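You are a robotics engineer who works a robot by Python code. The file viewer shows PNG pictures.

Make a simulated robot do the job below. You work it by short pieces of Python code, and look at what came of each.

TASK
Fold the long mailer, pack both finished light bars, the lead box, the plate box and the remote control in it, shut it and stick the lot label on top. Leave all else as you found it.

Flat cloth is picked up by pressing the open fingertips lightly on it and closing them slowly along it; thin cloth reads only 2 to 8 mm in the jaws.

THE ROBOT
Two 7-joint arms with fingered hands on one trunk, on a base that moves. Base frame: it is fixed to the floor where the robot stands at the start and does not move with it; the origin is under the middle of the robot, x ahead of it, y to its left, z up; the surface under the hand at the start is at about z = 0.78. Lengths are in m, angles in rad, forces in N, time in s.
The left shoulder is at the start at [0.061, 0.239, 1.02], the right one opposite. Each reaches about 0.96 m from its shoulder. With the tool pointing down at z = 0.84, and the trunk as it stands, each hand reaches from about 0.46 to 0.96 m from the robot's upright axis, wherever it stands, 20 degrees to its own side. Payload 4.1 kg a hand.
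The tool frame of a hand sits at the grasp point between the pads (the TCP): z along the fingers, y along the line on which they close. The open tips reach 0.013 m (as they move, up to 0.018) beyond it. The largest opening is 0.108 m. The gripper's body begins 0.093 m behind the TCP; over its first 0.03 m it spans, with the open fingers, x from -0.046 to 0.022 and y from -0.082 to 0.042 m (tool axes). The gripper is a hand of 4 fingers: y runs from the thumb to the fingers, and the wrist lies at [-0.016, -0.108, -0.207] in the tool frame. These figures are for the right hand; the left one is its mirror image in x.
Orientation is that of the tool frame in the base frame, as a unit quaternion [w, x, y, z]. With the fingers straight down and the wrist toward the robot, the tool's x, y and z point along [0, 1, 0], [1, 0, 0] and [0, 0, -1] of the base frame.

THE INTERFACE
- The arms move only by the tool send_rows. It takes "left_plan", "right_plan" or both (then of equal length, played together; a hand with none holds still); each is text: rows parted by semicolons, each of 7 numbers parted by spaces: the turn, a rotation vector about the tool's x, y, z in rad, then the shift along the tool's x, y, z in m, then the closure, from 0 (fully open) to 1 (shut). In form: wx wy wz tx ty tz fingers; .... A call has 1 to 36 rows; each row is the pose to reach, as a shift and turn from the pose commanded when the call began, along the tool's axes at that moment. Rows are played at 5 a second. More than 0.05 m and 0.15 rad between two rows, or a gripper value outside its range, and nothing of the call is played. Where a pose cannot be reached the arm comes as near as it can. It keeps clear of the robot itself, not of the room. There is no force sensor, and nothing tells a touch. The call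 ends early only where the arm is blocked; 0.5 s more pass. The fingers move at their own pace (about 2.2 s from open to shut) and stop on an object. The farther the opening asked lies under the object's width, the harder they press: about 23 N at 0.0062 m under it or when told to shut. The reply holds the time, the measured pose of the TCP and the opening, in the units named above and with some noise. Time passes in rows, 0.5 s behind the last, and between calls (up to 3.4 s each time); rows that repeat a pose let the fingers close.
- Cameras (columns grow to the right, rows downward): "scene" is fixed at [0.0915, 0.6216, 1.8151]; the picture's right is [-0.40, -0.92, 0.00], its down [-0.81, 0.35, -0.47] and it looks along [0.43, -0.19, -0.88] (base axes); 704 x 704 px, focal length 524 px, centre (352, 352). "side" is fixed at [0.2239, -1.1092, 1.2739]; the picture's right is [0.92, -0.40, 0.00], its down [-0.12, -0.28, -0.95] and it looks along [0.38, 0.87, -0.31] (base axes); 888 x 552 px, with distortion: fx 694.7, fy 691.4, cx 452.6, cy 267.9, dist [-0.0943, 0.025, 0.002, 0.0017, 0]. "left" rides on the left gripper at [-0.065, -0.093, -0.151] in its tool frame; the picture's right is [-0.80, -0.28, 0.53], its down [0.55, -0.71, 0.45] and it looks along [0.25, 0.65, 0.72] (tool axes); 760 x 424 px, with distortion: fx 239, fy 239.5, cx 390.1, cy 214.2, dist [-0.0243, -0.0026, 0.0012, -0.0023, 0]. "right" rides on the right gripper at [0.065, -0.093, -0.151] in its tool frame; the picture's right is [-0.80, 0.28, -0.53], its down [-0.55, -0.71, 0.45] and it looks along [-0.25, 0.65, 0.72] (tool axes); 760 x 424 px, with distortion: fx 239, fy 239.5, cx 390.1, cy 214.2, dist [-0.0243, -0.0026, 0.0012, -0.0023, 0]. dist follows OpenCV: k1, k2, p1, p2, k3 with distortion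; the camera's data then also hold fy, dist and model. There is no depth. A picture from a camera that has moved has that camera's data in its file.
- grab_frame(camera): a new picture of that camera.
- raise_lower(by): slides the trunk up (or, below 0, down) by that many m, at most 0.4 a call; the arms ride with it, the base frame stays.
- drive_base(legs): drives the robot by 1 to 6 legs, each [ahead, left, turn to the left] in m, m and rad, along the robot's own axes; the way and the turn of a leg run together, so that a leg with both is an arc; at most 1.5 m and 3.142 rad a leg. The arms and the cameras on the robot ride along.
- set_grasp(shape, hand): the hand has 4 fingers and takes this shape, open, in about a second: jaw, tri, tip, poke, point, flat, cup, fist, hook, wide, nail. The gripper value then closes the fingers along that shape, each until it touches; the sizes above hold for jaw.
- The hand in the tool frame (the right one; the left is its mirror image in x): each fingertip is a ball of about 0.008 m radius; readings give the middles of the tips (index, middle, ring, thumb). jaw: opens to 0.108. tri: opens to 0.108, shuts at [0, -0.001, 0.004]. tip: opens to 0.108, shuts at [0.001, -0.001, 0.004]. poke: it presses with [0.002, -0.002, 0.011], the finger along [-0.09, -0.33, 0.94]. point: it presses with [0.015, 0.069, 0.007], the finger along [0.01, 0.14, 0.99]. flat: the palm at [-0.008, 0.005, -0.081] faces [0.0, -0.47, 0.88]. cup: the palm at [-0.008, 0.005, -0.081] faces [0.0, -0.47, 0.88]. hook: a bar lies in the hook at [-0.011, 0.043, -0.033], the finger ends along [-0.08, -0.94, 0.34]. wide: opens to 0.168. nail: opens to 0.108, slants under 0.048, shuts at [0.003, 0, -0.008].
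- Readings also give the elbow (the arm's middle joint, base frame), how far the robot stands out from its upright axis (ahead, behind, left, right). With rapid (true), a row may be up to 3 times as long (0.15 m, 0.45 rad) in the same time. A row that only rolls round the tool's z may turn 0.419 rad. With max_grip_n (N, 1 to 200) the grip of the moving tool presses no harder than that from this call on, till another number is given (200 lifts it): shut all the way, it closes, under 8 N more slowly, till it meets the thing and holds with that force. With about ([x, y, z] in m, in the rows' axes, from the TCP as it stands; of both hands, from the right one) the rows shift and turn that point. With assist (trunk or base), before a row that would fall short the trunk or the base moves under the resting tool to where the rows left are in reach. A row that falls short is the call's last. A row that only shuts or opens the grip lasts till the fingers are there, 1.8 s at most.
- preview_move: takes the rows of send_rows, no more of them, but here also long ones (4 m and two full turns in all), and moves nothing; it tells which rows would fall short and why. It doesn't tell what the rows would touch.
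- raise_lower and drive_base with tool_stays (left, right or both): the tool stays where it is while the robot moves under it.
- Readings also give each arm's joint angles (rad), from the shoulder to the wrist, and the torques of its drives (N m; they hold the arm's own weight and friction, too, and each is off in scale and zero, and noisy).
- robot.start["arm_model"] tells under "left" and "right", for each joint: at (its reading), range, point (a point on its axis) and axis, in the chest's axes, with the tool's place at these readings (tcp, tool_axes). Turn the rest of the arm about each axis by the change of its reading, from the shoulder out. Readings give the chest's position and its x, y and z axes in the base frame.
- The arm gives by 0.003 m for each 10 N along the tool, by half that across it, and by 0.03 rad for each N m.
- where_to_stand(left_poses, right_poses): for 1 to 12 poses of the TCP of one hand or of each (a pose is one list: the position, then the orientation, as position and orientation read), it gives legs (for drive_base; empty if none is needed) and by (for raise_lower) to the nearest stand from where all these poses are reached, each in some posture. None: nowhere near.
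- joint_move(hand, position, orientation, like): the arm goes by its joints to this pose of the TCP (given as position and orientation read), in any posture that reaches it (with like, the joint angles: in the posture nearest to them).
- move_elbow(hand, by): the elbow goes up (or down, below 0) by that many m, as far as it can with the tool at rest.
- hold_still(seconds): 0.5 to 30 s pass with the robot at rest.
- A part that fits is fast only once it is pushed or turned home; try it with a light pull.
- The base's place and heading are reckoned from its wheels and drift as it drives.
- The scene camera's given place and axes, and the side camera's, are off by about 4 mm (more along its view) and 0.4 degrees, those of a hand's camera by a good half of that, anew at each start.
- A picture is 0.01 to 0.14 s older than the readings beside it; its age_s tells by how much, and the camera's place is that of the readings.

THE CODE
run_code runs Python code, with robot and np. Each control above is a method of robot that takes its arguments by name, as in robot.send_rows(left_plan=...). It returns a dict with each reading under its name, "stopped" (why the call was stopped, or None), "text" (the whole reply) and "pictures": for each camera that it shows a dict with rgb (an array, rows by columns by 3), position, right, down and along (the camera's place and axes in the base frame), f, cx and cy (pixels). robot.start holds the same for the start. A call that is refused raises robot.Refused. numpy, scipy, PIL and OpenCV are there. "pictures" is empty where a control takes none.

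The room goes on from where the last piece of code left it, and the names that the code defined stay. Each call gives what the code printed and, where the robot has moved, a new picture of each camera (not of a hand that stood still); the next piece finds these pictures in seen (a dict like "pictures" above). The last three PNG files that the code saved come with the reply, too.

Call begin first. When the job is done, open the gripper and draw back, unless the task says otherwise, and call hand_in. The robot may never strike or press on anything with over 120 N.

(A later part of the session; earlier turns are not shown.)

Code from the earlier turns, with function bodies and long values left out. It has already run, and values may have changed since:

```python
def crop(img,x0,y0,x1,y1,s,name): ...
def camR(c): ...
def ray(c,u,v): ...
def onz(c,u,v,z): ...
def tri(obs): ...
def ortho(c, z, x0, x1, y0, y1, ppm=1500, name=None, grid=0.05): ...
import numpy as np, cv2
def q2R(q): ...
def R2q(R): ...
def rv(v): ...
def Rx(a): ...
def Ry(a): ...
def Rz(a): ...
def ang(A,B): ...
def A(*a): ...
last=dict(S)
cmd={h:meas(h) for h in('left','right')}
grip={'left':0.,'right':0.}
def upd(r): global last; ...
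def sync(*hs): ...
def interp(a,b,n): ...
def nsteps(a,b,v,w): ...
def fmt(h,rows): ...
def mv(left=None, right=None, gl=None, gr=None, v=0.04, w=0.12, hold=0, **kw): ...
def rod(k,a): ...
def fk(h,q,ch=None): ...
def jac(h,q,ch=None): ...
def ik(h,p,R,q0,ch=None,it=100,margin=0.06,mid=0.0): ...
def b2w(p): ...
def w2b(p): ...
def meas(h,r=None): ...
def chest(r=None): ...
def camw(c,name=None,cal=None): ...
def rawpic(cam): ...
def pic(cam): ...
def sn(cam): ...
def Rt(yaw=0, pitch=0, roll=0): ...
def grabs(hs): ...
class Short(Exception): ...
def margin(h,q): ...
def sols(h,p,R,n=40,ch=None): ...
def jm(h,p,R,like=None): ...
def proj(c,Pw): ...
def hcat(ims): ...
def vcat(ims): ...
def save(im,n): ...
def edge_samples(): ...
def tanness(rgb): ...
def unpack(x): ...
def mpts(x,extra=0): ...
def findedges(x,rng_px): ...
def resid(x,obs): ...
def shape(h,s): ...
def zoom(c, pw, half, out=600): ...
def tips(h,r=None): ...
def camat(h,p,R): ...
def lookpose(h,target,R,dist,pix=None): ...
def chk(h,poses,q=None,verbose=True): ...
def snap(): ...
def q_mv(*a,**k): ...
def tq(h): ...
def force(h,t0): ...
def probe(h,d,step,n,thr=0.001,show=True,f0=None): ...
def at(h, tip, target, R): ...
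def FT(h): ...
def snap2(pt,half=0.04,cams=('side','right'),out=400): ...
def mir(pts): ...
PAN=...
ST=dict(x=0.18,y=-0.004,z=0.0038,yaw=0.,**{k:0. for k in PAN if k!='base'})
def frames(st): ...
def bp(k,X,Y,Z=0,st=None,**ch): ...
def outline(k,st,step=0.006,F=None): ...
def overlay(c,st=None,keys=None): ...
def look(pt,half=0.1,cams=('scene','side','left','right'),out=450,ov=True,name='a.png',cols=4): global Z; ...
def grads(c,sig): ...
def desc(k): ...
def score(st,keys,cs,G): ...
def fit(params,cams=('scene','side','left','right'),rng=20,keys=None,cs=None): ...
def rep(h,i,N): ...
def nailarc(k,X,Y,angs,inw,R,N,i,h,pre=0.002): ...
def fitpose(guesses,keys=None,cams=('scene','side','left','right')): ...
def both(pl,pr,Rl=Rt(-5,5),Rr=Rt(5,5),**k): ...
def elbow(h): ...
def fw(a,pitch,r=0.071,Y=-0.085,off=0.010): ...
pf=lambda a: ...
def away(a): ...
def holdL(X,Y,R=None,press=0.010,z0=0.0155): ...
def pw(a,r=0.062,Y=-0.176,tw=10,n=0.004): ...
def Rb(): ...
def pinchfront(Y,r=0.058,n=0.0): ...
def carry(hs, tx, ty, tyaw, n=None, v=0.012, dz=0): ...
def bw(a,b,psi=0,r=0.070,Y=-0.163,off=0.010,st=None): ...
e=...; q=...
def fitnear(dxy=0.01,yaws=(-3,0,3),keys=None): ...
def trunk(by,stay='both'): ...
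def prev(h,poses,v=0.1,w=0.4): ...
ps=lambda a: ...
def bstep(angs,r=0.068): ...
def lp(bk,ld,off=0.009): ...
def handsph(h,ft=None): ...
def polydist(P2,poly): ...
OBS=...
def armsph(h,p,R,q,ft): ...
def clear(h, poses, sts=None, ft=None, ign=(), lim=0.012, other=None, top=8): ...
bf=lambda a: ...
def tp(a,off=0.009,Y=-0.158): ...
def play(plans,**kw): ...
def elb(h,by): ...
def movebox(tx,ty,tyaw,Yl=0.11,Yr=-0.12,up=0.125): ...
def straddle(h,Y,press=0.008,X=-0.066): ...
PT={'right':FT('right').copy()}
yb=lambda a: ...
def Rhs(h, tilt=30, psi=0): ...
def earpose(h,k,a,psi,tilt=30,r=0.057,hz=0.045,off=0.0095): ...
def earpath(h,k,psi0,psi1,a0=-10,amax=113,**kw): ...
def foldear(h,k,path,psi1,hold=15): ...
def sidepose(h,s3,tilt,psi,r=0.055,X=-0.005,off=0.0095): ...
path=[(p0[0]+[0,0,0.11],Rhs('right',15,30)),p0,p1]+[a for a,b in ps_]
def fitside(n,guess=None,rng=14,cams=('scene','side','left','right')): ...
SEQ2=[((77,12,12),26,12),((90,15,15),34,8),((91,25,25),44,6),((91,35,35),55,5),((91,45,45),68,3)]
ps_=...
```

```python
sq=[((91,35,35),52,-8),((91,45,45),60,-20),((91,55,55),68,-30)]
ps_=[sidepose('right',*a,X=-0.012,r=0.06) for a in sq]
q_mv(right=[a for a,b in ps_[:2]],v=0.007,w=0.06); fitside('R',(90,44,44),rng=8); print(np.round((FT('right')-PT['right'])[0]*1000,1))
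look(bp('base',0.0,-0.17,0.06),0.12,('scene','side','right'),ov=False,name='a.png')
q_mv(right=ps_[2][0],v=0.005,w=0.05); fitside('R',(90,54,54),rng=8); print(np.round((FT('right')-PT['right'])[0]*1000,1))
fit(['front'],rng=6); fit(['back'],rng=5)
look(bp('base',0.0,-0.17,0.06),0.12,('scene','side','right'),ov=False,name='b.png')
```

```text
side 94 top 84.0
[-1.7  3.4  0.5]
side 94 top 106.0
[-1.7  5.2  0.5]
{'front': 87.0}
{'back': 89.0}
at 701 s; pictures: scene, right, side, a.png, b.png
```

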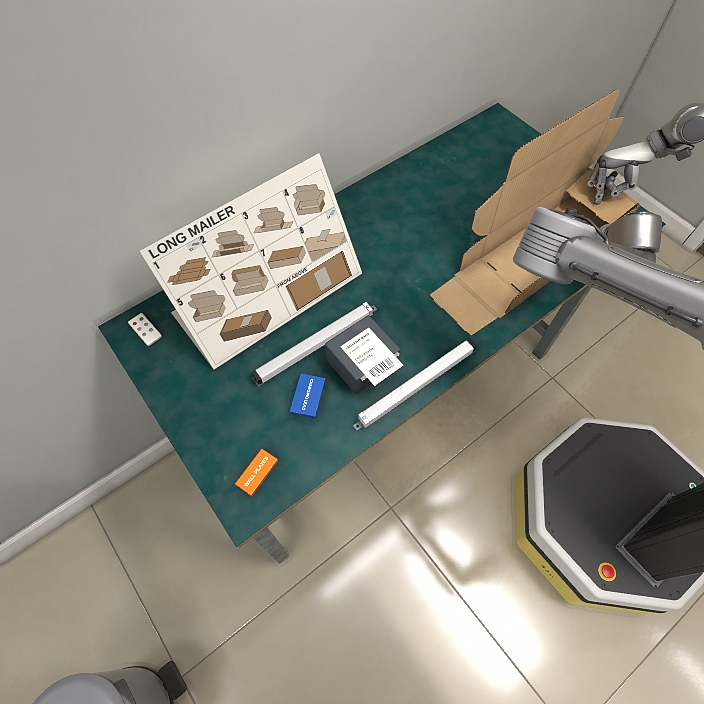

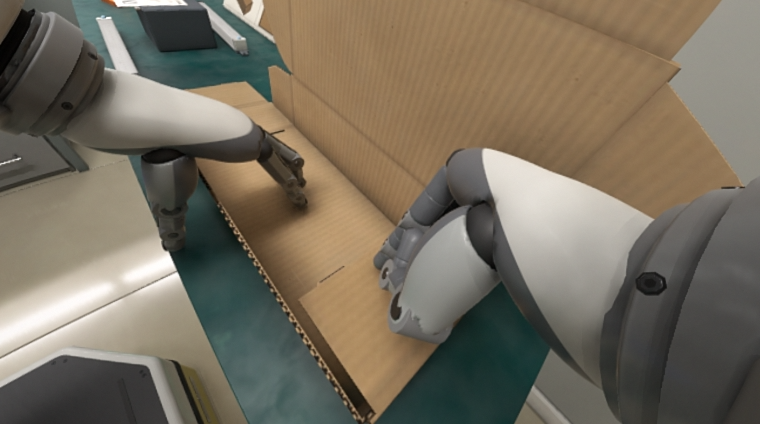

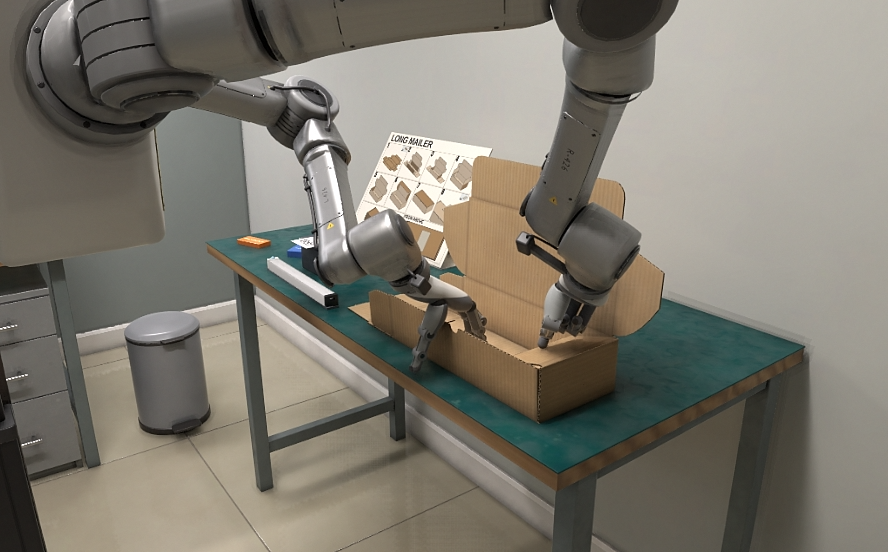

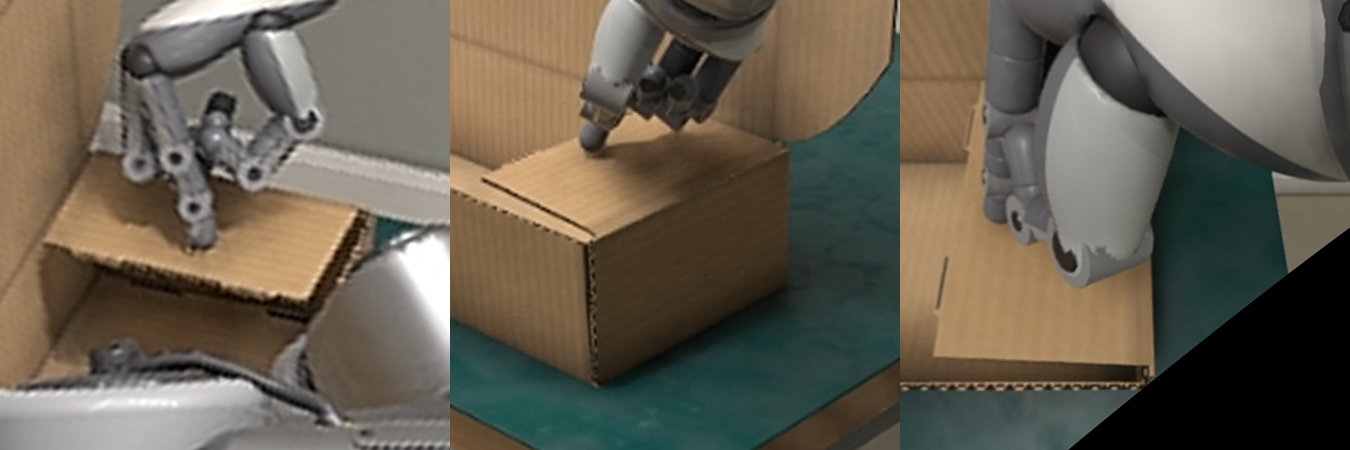

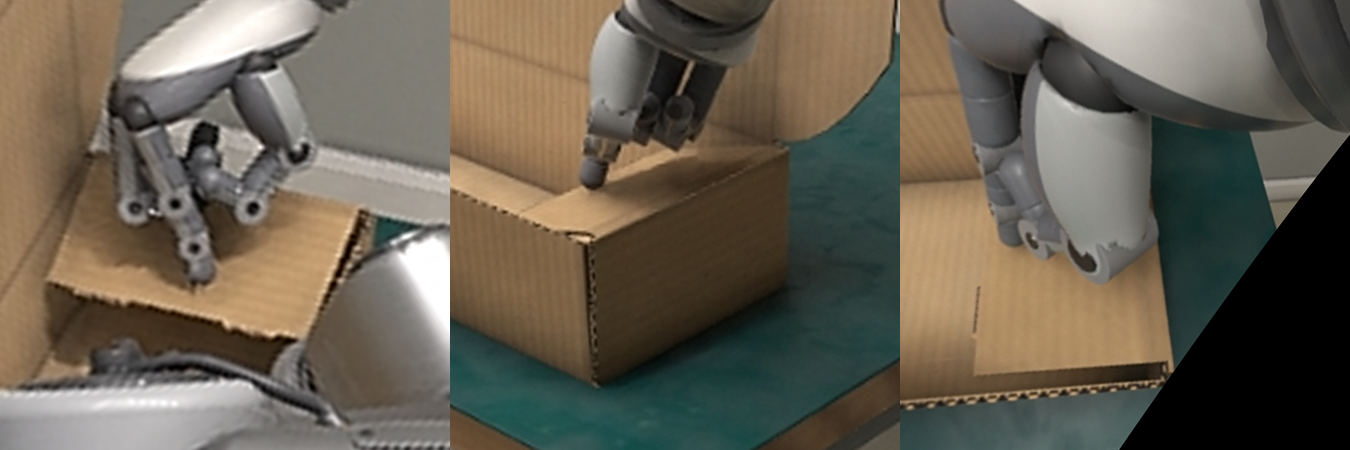

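```python
sq=[((92,60,60),78,-35),((92,65,65),88,-40)]
ps_=[sidepose('right',*a,X=-0.012,r=0.06) for a in sq]
clear('right',[a for a,b in ps_],[b for a,b in ps_])
q_mv(right=[a for a,b in ps_],v=0.005,w=0.06); fitside('R',(92,64,64),rng=8); print(np.round((FT('right')-PT['right'])[0]*1000,1))
upd(robot.hold_still(seconds=15))
look(bp('base',0.0,-0.17,0.06),0.12,('scene','side','right'),ov=False,name='a.png')
p,R=cmd['right']
q_mv(right=[(p+[0,0.0,0.05],R),(p+[-0.02,-0.02,0.12],R)],v=0.012)
fitside('R',(72,50,50),rng=20); fit(['front'],rng=6); fit(['back'],rng=5)
look(bp('base',0.0,-0.17,0.06),0.12,('scene','side','right'),name='b.png'); print(last['right_joint angles'])
```

```text
right margin 0.03 | index_tip-inR -1@0; ring-inR 6@0; index-inR 6@0
side 94 top 122.0
[-2.6  4.1 -0.1]
side 70 top 92.0
{'front': 87.0}
{'back': 89.0}
[2.07, 0.923, -2.581, 2.061, 2.824, 0.197, -0.672]
at 721 s; pictures: scene, right, side, a.png, b.png
```

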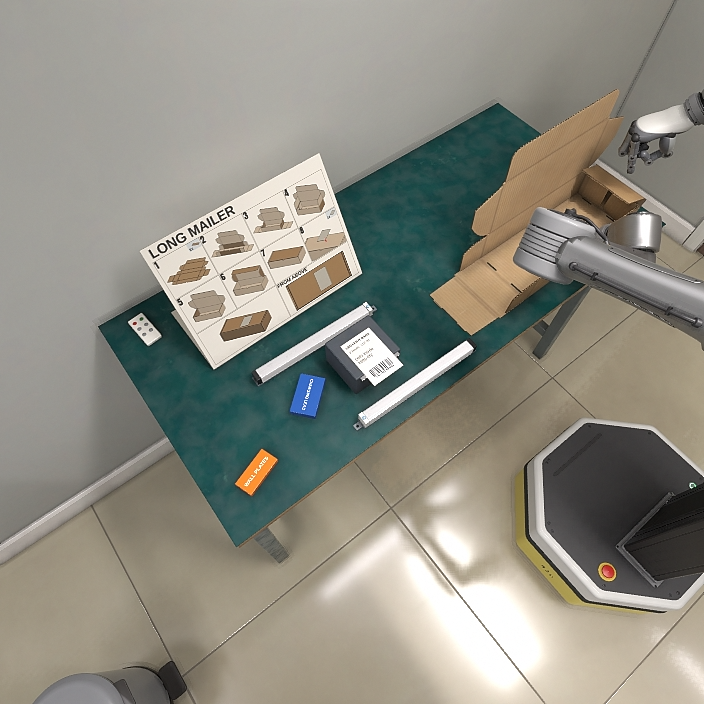

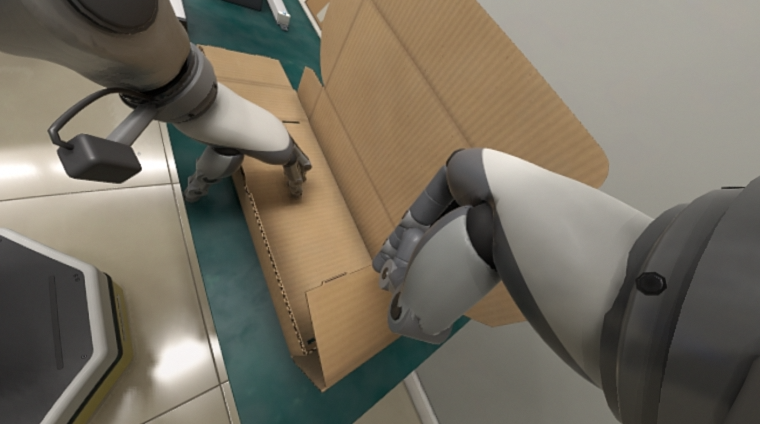

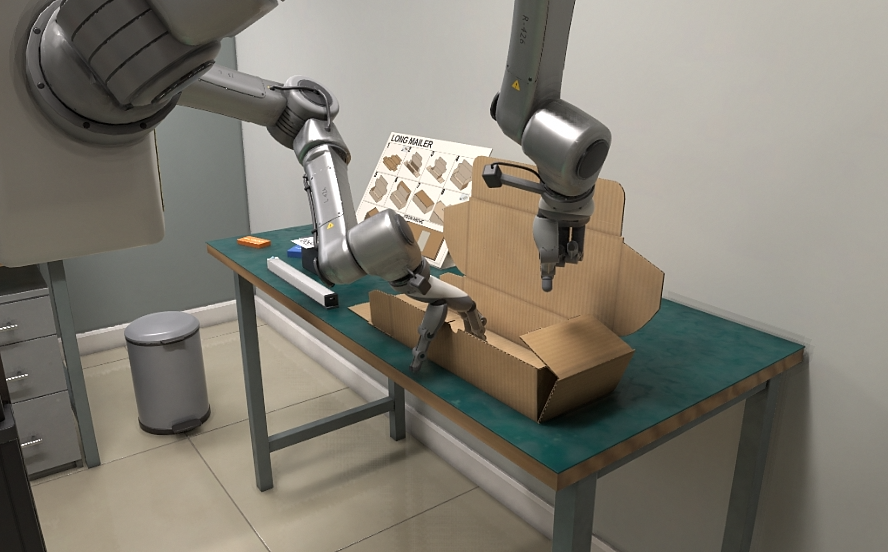

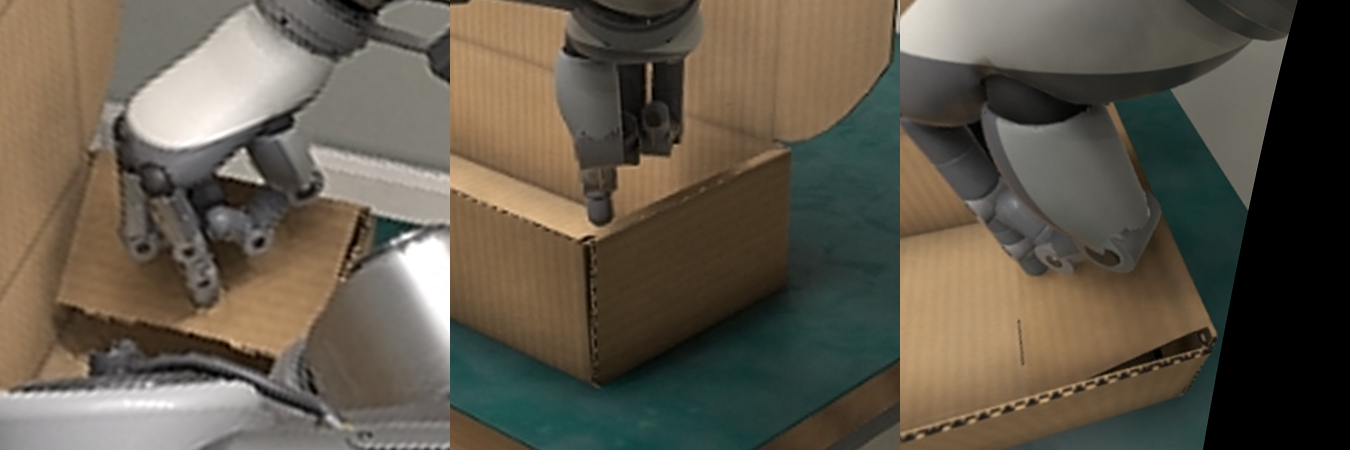

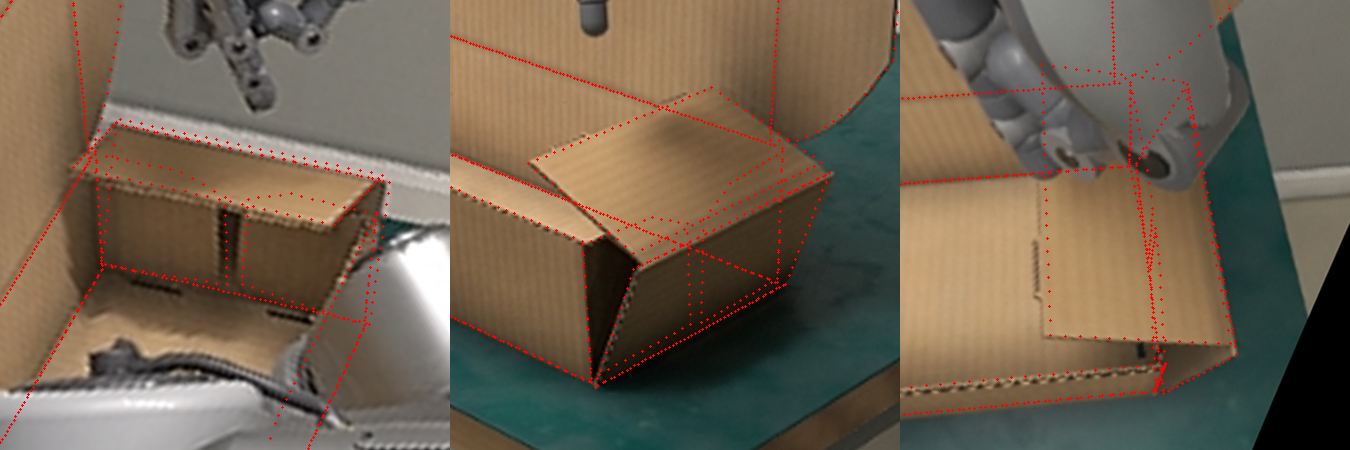

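```python
def jawft(h,g):
    y=0.061-0.053*g
    f=np.array([[0.0085,y,0.004],[-0.01,y+0.0005,0.004],[-0.0275,y+0.001,0],[-0.007+0.008*g,-y,0.0025]])
    return f*([-1,1,1] if h=='left' else 1)
def rollpose(h,side,top,pitch,r=0.055,X=-0.004,slack=0.0,off=0.0095):
    n='L' if h=='left' else 'R'; s=1 if h=='left' else -1
    st={'side'+n:side,'rim'+n:top/2,'in'+n:top/2}
    pi=bp('in'+n,X,s*(0.274+r),-off-0.001,**st)
    R=Rt(ST['yaw']-s*90,pitch); Rs,ts=frames({**ST,**st})['side'+n]; nn=Rs[:,2]
    sep=((pi-ts)@nn+0.0105)/(R[:,1]@nn)+2*slack
    g=float(np.clip((0.061-sep/2)/0.053,0,1)); ft=jawft(h,g)
    return (pi+R[:,1]*slack-R@ft[1],R),g,st
ROLL=[(70,92,42),(80,92,36),(90,95,29),(91,108,24),(91,120,20),(91,135,15),(91,150,10),(91,162,6),(91,172,3),(91,180,0)]
RP=[rollpose('right',*a) for a in ROLL]
for (p,R),g,st in RP: print(np.round(p,3),round(g,2),np.round(p+R@jawft('right',g)[3],3))
pre,g0,_=rollpose('right',70,92,42,slack=0.012); pre=(pre[0]-pre[1][:,2]*0.06,pre[1])
q_mv(right=(A(0.04,-0.42,0.24),cmd['right'][1])); shape('right','jaw')
q,e,a=ik('right',A(0.08,-0.40,0.20),pre[1],np.array([0.74,1.05,-1.12,1.7,1.95,-0.81,-1.2]),mid=0.2); print(q,e,pre[0],g0)
jm('right',A(0.08,-0.40,0.20),pre[1],q)
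```

```text
[ 0.119 -0.291  0.092] 0.43 [ 0.123 -0.317  0.064]
[ 0.119 -0.275  0.089] 0.41 [ 0.123 -0.305  0.063]
[ 0.119 -0.26   0.08 ] 0.38 [ 0.123 -0.295  0.058]
[ 0.119 -0.259  0.07 ] 0.4 [ 0.123 -0.294  0.051]
[ 0.119 -0.26   0.061] 0.45 [ 0.123 -0.294  0.046]
[ 0.119 -0.263  0.052] 0.53 [ 0.122 -0.294  0.041]
[ 0.119 -0.267  0.044] 0.63 [ 0.121 -0.294  0.037]
[ 0.119 -0.272  0.039] 0.73 [ 0.12  -0.294  0.034]
[ 0.119 -0.276  0.036] 0.81 [ 0.12  -0.294  0.033]
[ 0.119 -0.28   0.035] 0.89 [ 0.119 -0.294  0.032]
Traceback (most recent call last):
  File "code68", line 18, in <module>
    q_mv(right=(A(0.04,-0.42,0.24),cmd['right'][1])); shape('right','jaw')
    ~~~~^^^^^^^^^^^^^^^^^^^^^^^^^^^^^^^^^^^^^^^^^^^^
  File "code17", line 6, in q_mv
    with contextlib.redirect_stdout(f): mv(*a,**k)
                                        ~~^^^^^^^^
  File "code4", line 20, in mv
    ok=play(plans,**kw)
  File "code55", line 10, in play
    if not t.startswith('every row is in reach'): raise Short('preview: '+t[:600])
                                                  ^^^^^^^^^^^^^^^^^^^^^^^^^^^^^^^^
Short: preview: right hand would fall short: row 1, 2, 3, 4, 5 (row 1: joint 3, 5 at its end (1 is at the shoulder); short by 0.011 m and 0.017 rad; another posture of the arm reaches the last pose; with assist the robot looks for a place from which the rows are in reach)
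right fingertips at the last pose, as now bent (base frame): [[0.675, -0.533, 1.017], [0.683, -0.545, 1.071], [0.695, -0.558, 1.078], [0.67, -0.536, 1.064]]
at 721 s; pictures: scene, side
```

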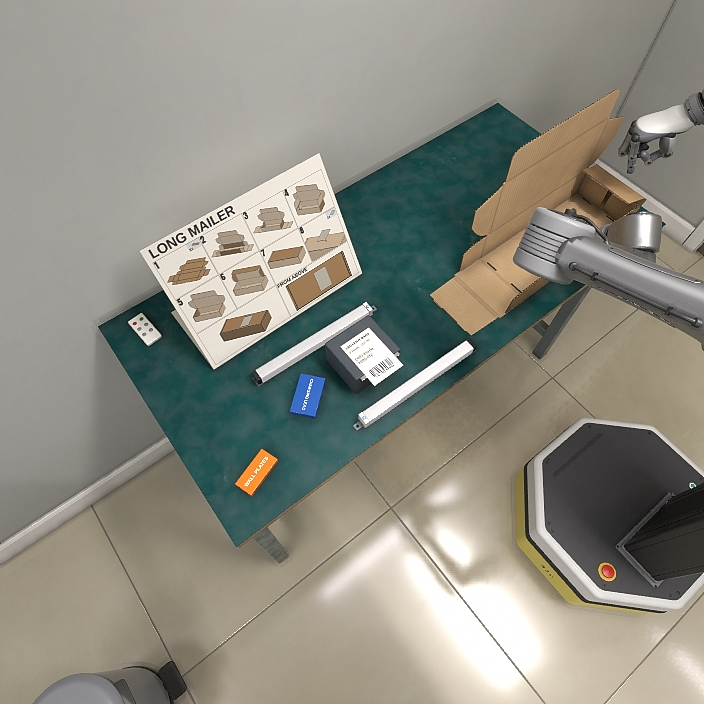

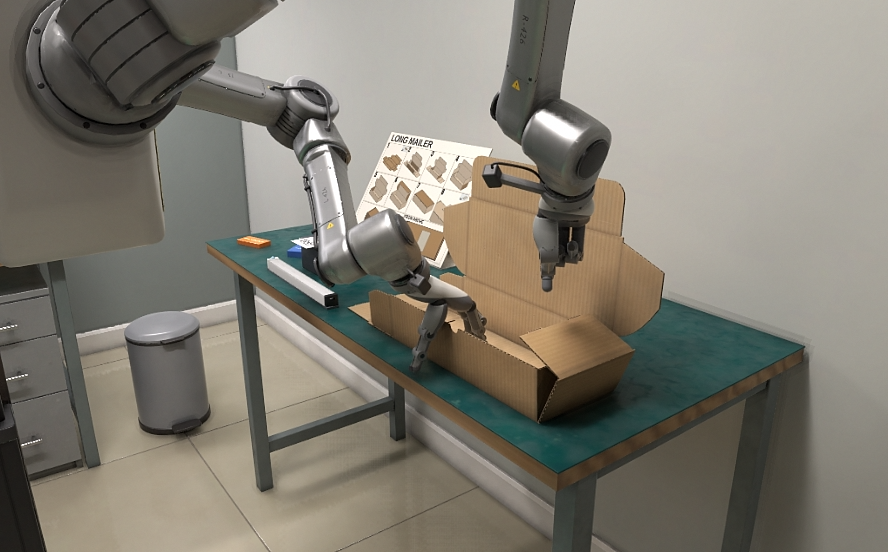

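```python
p,R=cmd['right']
path=[(p+[-0.005,-0.01,0.01],Rt(75,12)),(A(0.08,-0.36,0.20),Rt(90,30))]
clear('right',path); prev('right',path,v=0.03,w=0.1)
q_mv(right=path); print(last['right_joint angles'],elbow('right'))
shape('right','jaw')
```

```text
right margin 0.03 | clear
12 every row is in reach
[0.787, 1.335, -0.915, 1.464, 2.698, -1.25, -1.644] [-0.2263 -0.5882  0.447 ]
right jaw None [[0.0074, 0.0559, 0.0045], [-0.0095, 0.0551, 0.0037], [-0.0269, 0.0518, 0.0005], [-0.0075, -0.0585, 0.0029]] 0.1008
at 725 s; pictures: scene, right, side
```

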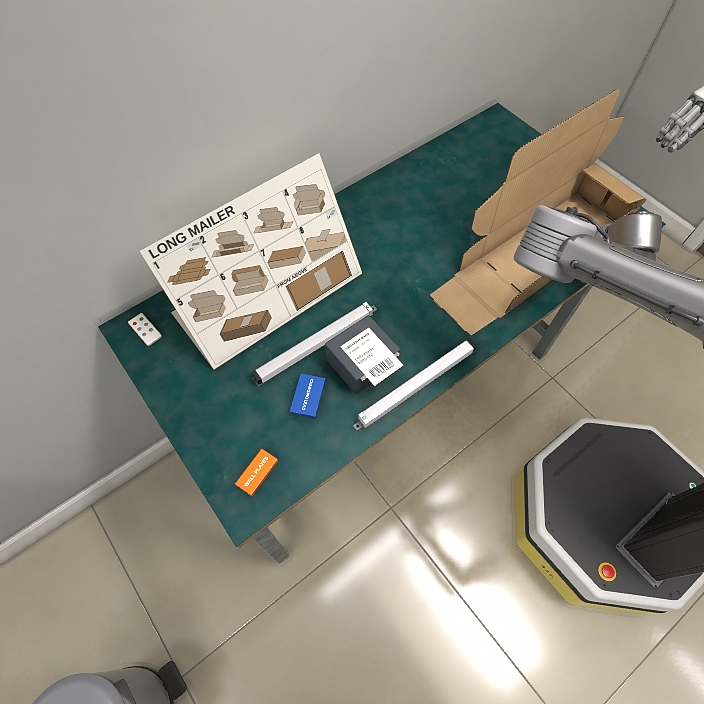

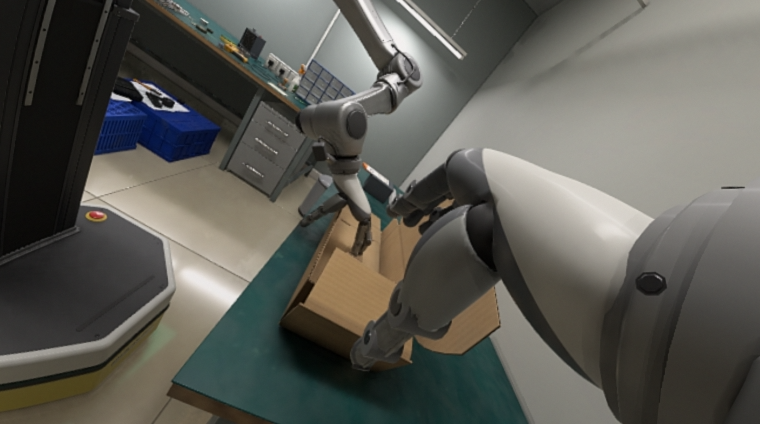

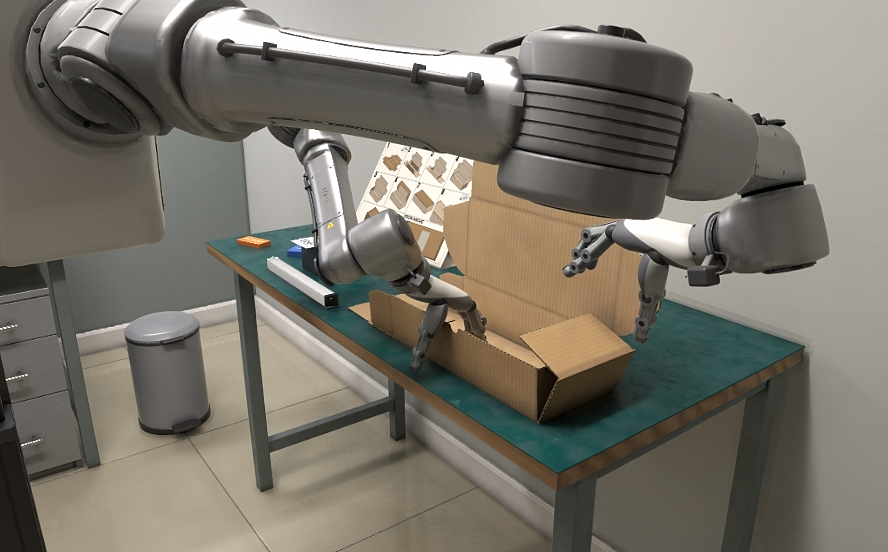

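```python
def static(h,pose,st=None,ft=None,lim=0.006,top=6):
    F=frames({**ST,**(st or {})}); n,c,r=armsph(h,*pose,None,ft); res={}
    for k in PAN:
        l=(c-F[k][1])@F[k][0]; d=np.hypot(polydist(l[:,:2],PAN[k][3]),l[:,2]+0.001)-r-0.001
        for j in np.where(d<lim)[0]: res[(n[j],k)]=min(d[j],res.get((n[j],k),9))
    for k,(lo,hi) in OBS.items():
        d=np.linalg.norm(np.maximum(0,np.maximum(lo-c,c-hi)),axis=1)-r
        for j in np.where(d<lim)[0]: res[(n[j],k)]=min(d[j],res.get((n[j],k),9))
    return '; '.join(f'{a}-{b} {v*1000:.0f}' for (a,b),v in sorted(res.items(),key=lambda kv:kv[1])[:top]) or 'clear'
fit(['x','y','yaw'],keys=['base','front','back','lid','tuck','feL','sideL','inL']); fitside('R',rng=6)
ROLL=[(70,92,38),(80,92,33),(90,95,28),(92,108,23),(92,120,19),(92,135,15),(92,150,10),(91,162,6),(91,172,3),(91,180,0)]
RP=[rollpose('right',*a) for a in ROLL]
for pose,g,st in RP: print(round(g,2),static('right',pose,st,jawft('right',g)))
pre,g0,_=rollpose('right',70,92,38,slack=0.012); pre0=(pre[0]-pre[1][:,2]*0.05+[0,0,0.02],pre[1])
clear('right',[pre0,pre],ft=jawft('right',g0)); prev('right',[pre0,pre]+[a[0] for a in RP]);
```

```text
{'x': 0.1326, 'y': -0.0966, 'yaw': -0.1}
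side 68.0 top 93.0
0.45 index_tip-inR 0; middle_tip-inR 0; thumb_tip-sideR 1; ring_tip-inR 4; thumb_tip-rimR 5
0.42 index_tip-inR 0; middle_tip-inR 1; thumb_tip-sideR 2; ring_tip-inR 4
0.39 index_tip-inR 0; middle_tip-inR 1; thumb_tip-feR 1; thumb_tip-sideR 2; ring_tip-inR 4
0.4 thumb_tip-feR -0; index_tip-inR 0; middle_tip-inR 0; thumb_tip-sideR 2; ring_tip-inR 4
0.45 thumb_tip-feR -0; index_tip-inR 0; middle_tip-inR 0; thumb_tip-sideR 2; ring_tip-inR 3
0.53 thumb_tip-feR -0; index_tip-inR 0; middle_tip-inR 0; thumb_tip-sideR 1; ring_tip-inR 3
0.63 index_tip-inR 0; thumb_tip-feR 0; middle_tip-inR 0; thumb_tip-sideR 1; ring_tip-inR 2
0.73 index_tip-inR 0; middle_tip-inR 0; thumb_tip-feR 1; thumb_tip-sideR 1; ring_tip-inR 2; middle-inR 6
0.81 index_tip-inR 0; middle_tip-inR 1; thumb_tip-feR 1; thumb_tip-sideR 1; ring_tip-inR 1; middle-inR 5
0.89 index_tip-inR 0; middle_tip-inR 0; thumb_tip-feR 1; ring_tip-inR 1; thumb_tip-sideR 1; middle-inR 4
right margin 0.15 | index_tip-inR 3@1; middle_tip-inR 3@1; ring_tip-inR 7@1; thumb_tip-sideR 10@1; thumb_tip-rimR 12@1
12 every row is in reach
at 725 s; pictures: scene, side
```

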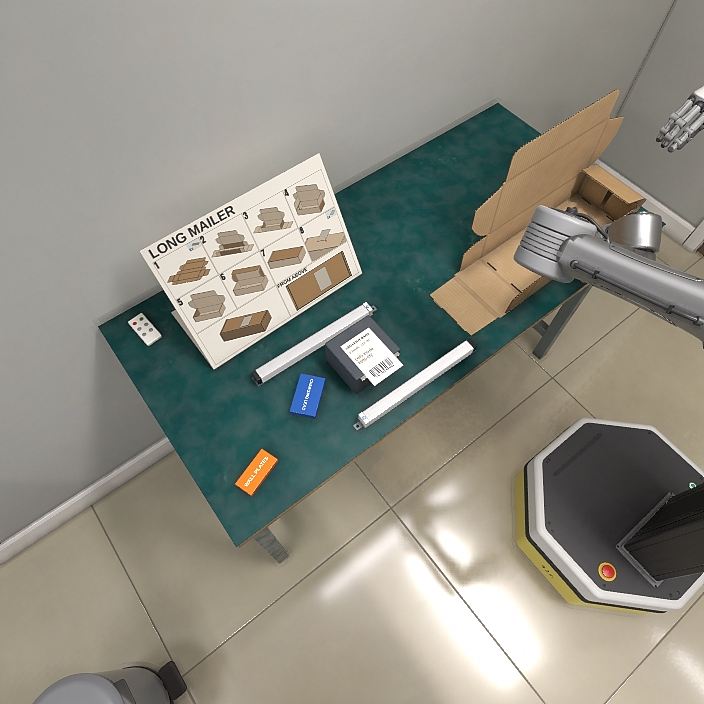

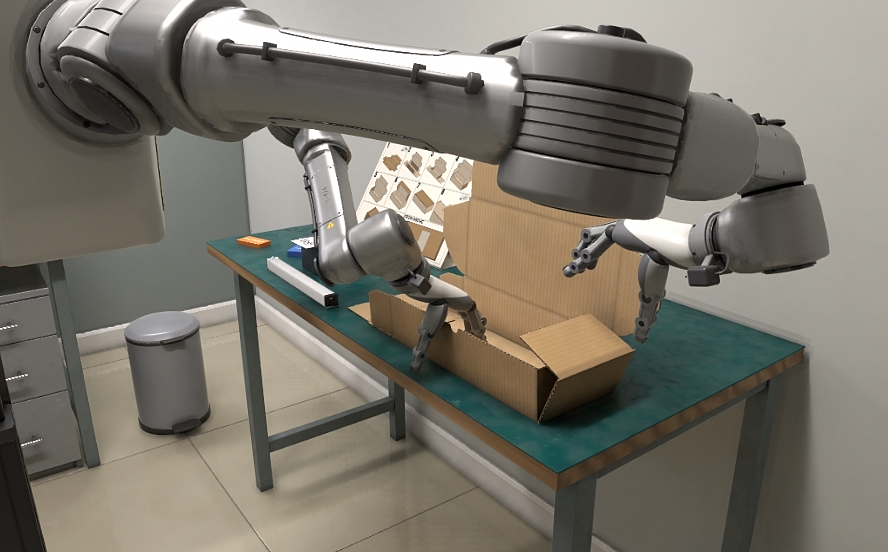

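```python
def playseq(h,seq,v=0.004,w=0.05,hold=0,**kw):
    rows=[]; cur=cmd[h]; g=grip[h]
    for pose,g1 in seq:
        n=max(2,nsteps(cur,pose,v,w)); it=interp(cur,pose,n)
        for i,(p,R) in enumerate(it):
            if i==(n-1)//2 and abs(g1-g)>=0.035: g=g1
            rows.append((p,R,g))
        cur=pose
    play({h:rows+[rows[-1]]*hold},**kw)
def pit(top): return np.interp(top,[95,108,120,135,150,162,172,180],[28,23,19,15,10,6,3,0])
q_mv(right=[pre0],gr=g0); q_mv(right=pre,v=0.01)
seq=[(RP[0][0],0.38),(RP[1][0],0.38),(RP[2][0],0.38)]+[rollpose('right',92,t,pit(t))[:2] for t in (108,120)]
playseq('right',seq,max_grip_n=25); fitside('R',(91,59,59),rng=8); print(grip['right'],FT('right')-jawft('right',grip['right']))
look(bp('base',0.0,-0.17,0.06),0.12,('scene','side','right','left'),ov=False,name='a.png',out=400)
playseq('right',[rollpose('right',92,t,pit(t))[:2] for t in (128,135,143,150)]); fitside('R',(91,74,74),rng=8); print(grip['right'],FT('right')-jawft('right',grip['right']))
look(bp('base',0.0,-0.17,0.05),0.12,('scene','side','right','left'),ov=False,name='b.png',out=400)
```

```text
side 93 top 118.0
0.44920624774899215 [[ 0.0018 -0.0001  0.0008]
 [ 0.     -0.0008 -0.0002]
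 [ 0.0005 -0.0044  0.0003]
 [ 0.0005  0.0017  0.0001]]
side 91 top 136.0
0.6315292960401244 [[ 0.0007 -0.0025  0.0001]
 [-0.0004 -0.0015 -0.001 ]
 [-0.0001 -0.0049  0.0001]
 [-0.0002  0.002  -0.0005]]
at 736 s; pictures: scene, right, side, a.png, b.png
```

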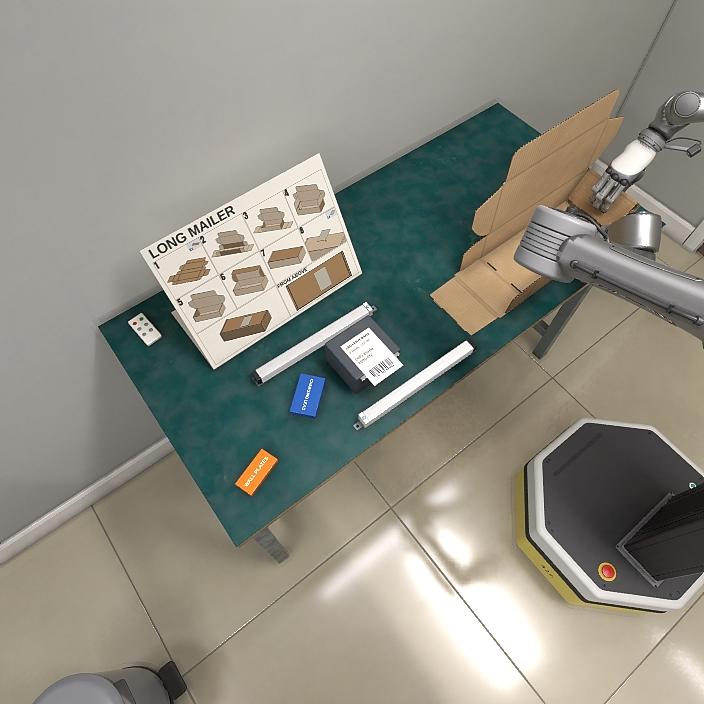

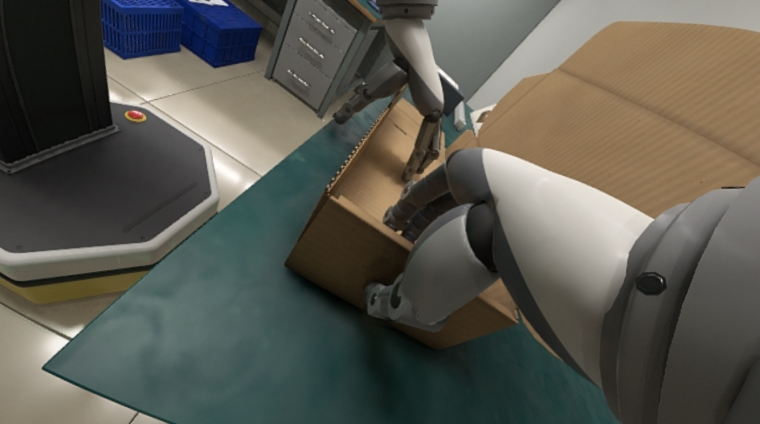

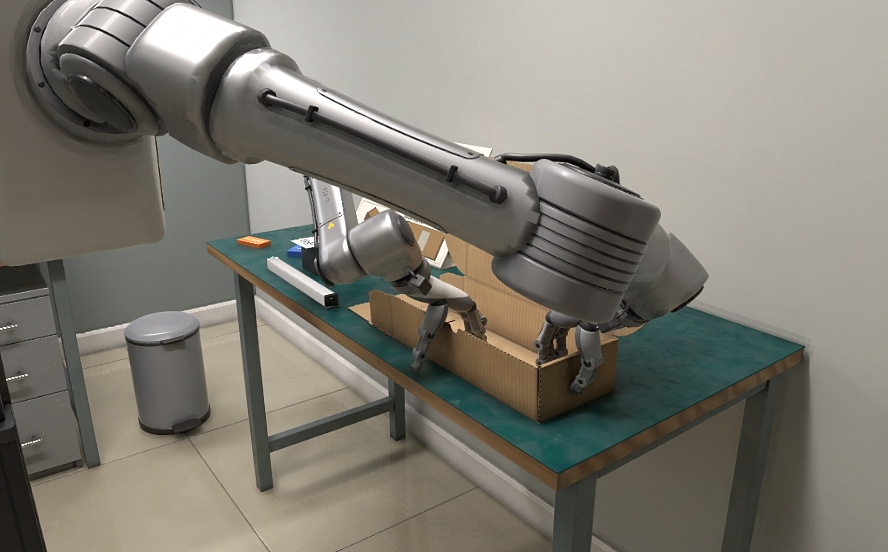

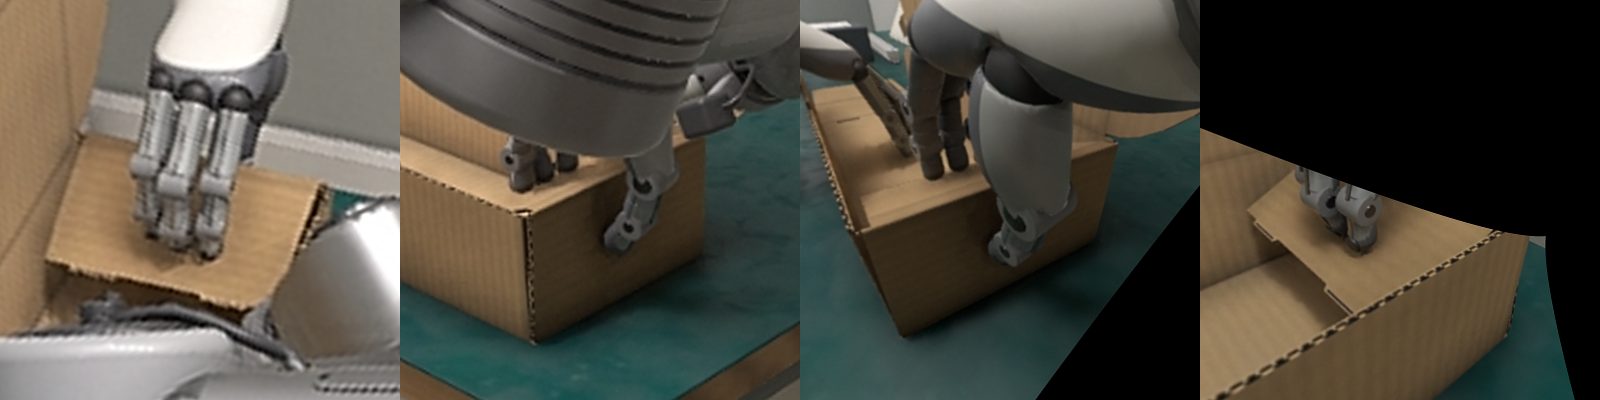

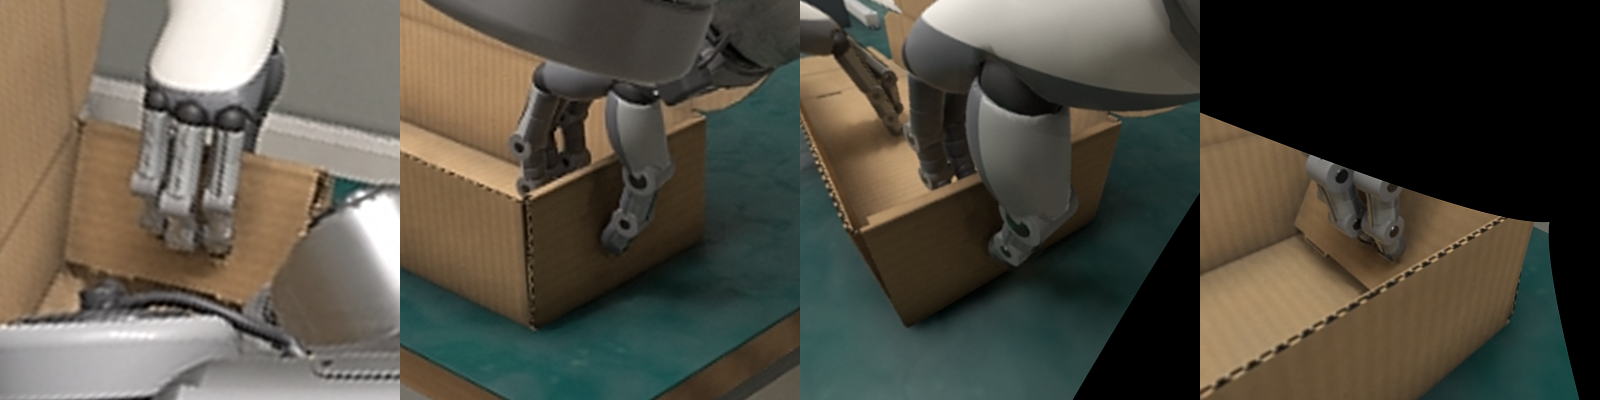

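```python
ims=[]
for ts in((157,163),(169,175)):
    playseq('right',[rollpose('right',91,t,pit(t))[:2] for t in ts],hold=1); print(grip['right'],last['right_finger_gap'],np.round((FT('right')-jawft('right',grip['right']))[:,1]*1000,1),np.round((meas('right')[0]-cmd['right'][0])*1000,1))
    ims.append(snap2(bp('base',0.0,-0.17,0.03),0.09,('scene','left')))
playseq('right',[(rollpose('right',91,180,0)[0],0.9)],hold=1); mv(gr=1.0,hold=3); print(FT('right'))
ims.append(snap2(bp('base',0.0,-0.17,0.03),0.09,('scene','left')))
save(hcat([vcat(i) for i in ims]),'a.png')
```

```text
0.7373190374938918 0.0266 [-3.7 -2.4 -4.7  2.6] [-0.1 -1.3  4.8]
0.8416205940272052 0.0227 [ 0.7  0.9 -0.4 -1.2] [0.  2.1 7.3]
right at [ 0.1185 -0.2736  0.0431] err mm [0.3 4.  8.1] ang 0.018 gap 0.0222
[[ 0.0093  0.0172  0.0028]
 [-0.0098  0.0178  0.0036]
 [-0.0277  0.017  -0.0005]
 [ 0.     -0.0176  0.002 ]]
at 742 s; pictures: scene, right, side, a.png
```

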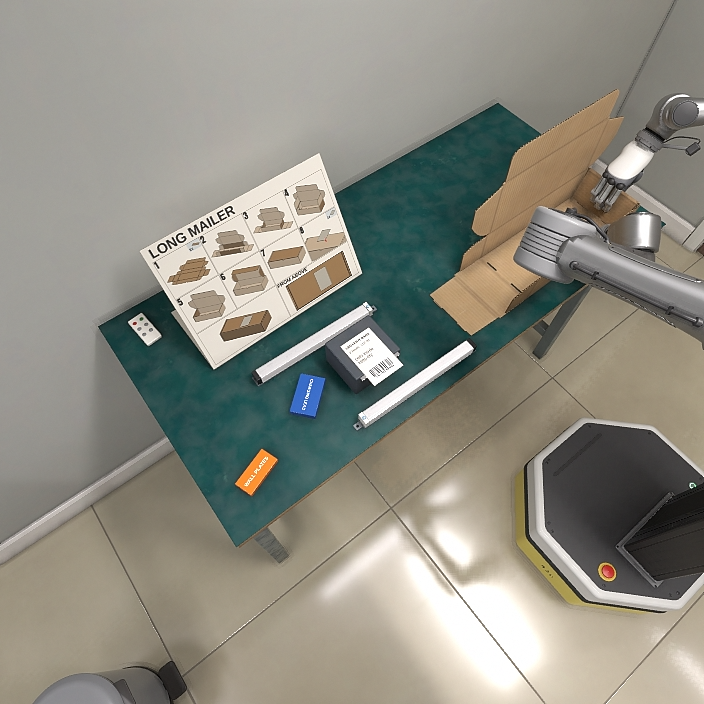

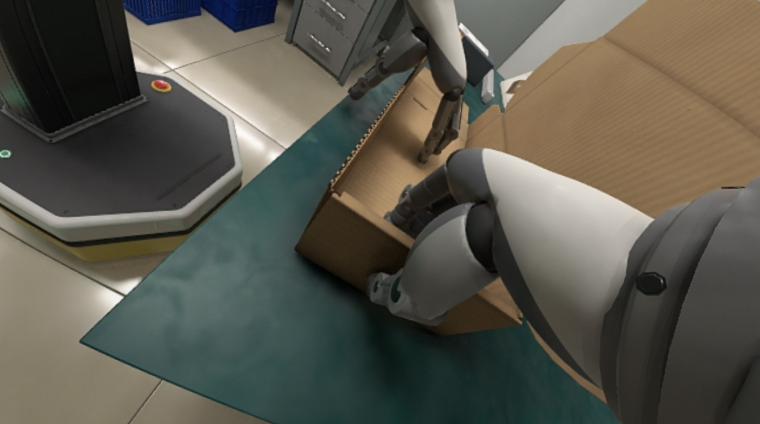

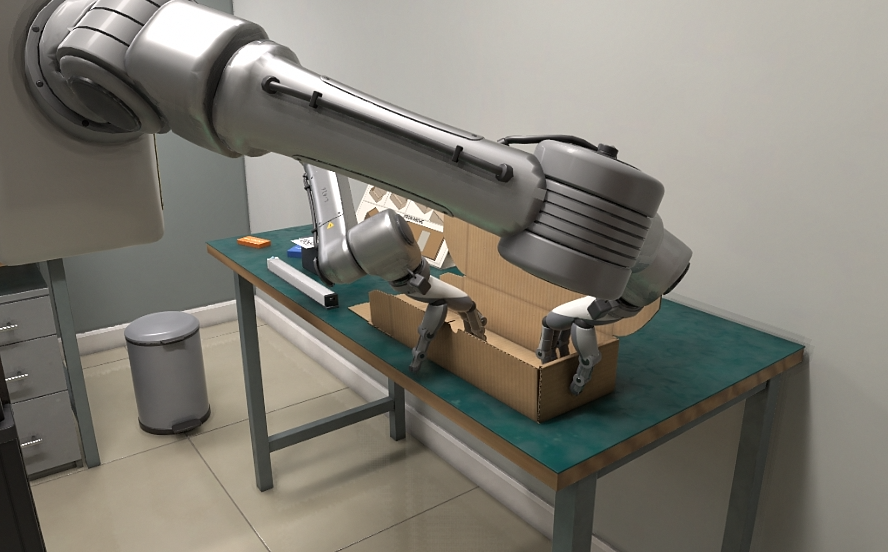

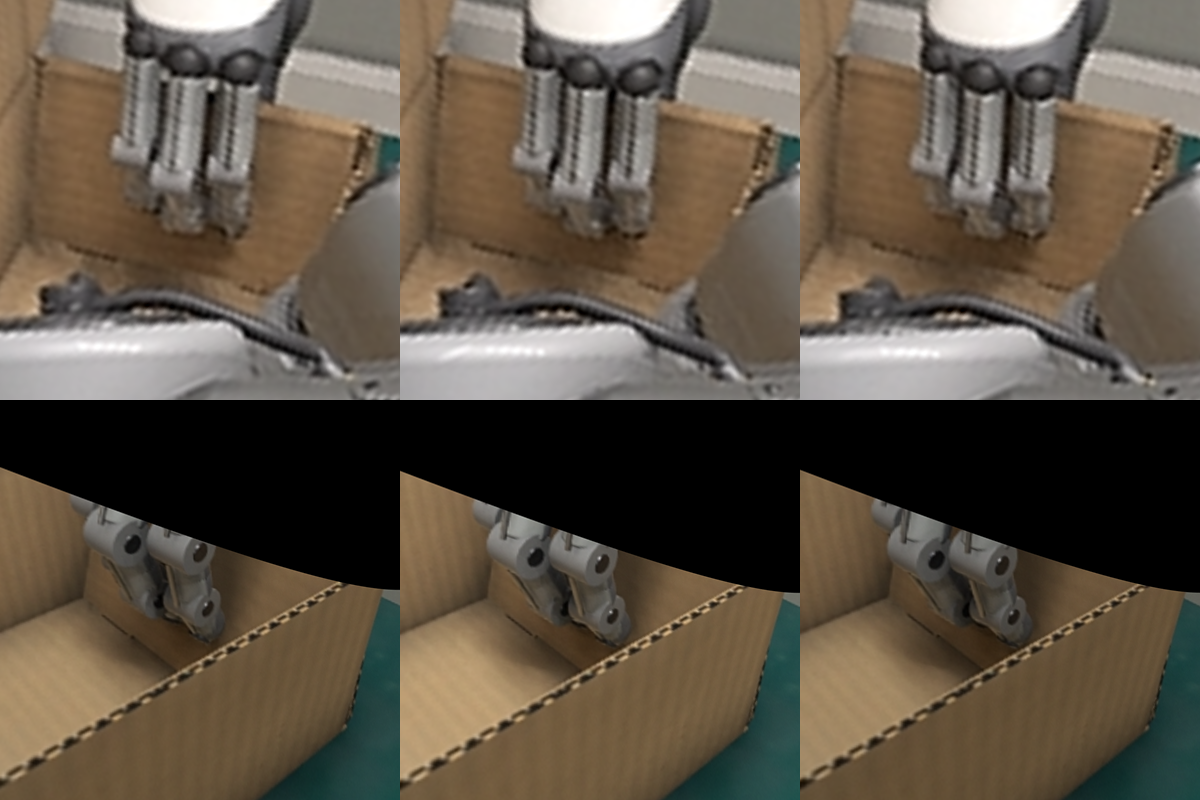

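```python
p,R=cmd['right']; pm=meas('right')[0]
q_mv(right=(A(p[0],pm[1],pm[2]),R)); q_mv(gr=0.70,hold=2); print(last['right_finger_gap'])
pc=bp('base',-0.012,-0.174); pc[2]=0.019
print(static('right',(pc,R),dict(sideR=91,rimR=82,inR=82),jawft('right',0.7)))
q_mv(right=(pc,R),v=0.005)
mv(gr=1.0,hold=4,max_grip_n=200); print(FT('right'))
save(hcat(snap2(bp('base',0.0,-0.17,0.03),0.09,('scene','left','side','right'))),'a.png')
```

```text
0.0331
index_tip-inR -4; middle_tip-inR -3; ring_tip-inR -2; middle-inR 3; index-inR 3; index_tip-base 3
right at [ 0.1201 -0.2729  0.0218] err mm [-0.1 -2.4  2.8] ang 0.011 gap 0.0238
[[ 0.0082  0.0174  0.0032]
 [-0.0106  0.0183  0.003 ]
 [-0.0271  0.017   0.0007]
 [-0.0009 -0.0165  0.0019]]
at 748 s; pictures: scene, right, side, a.png
```

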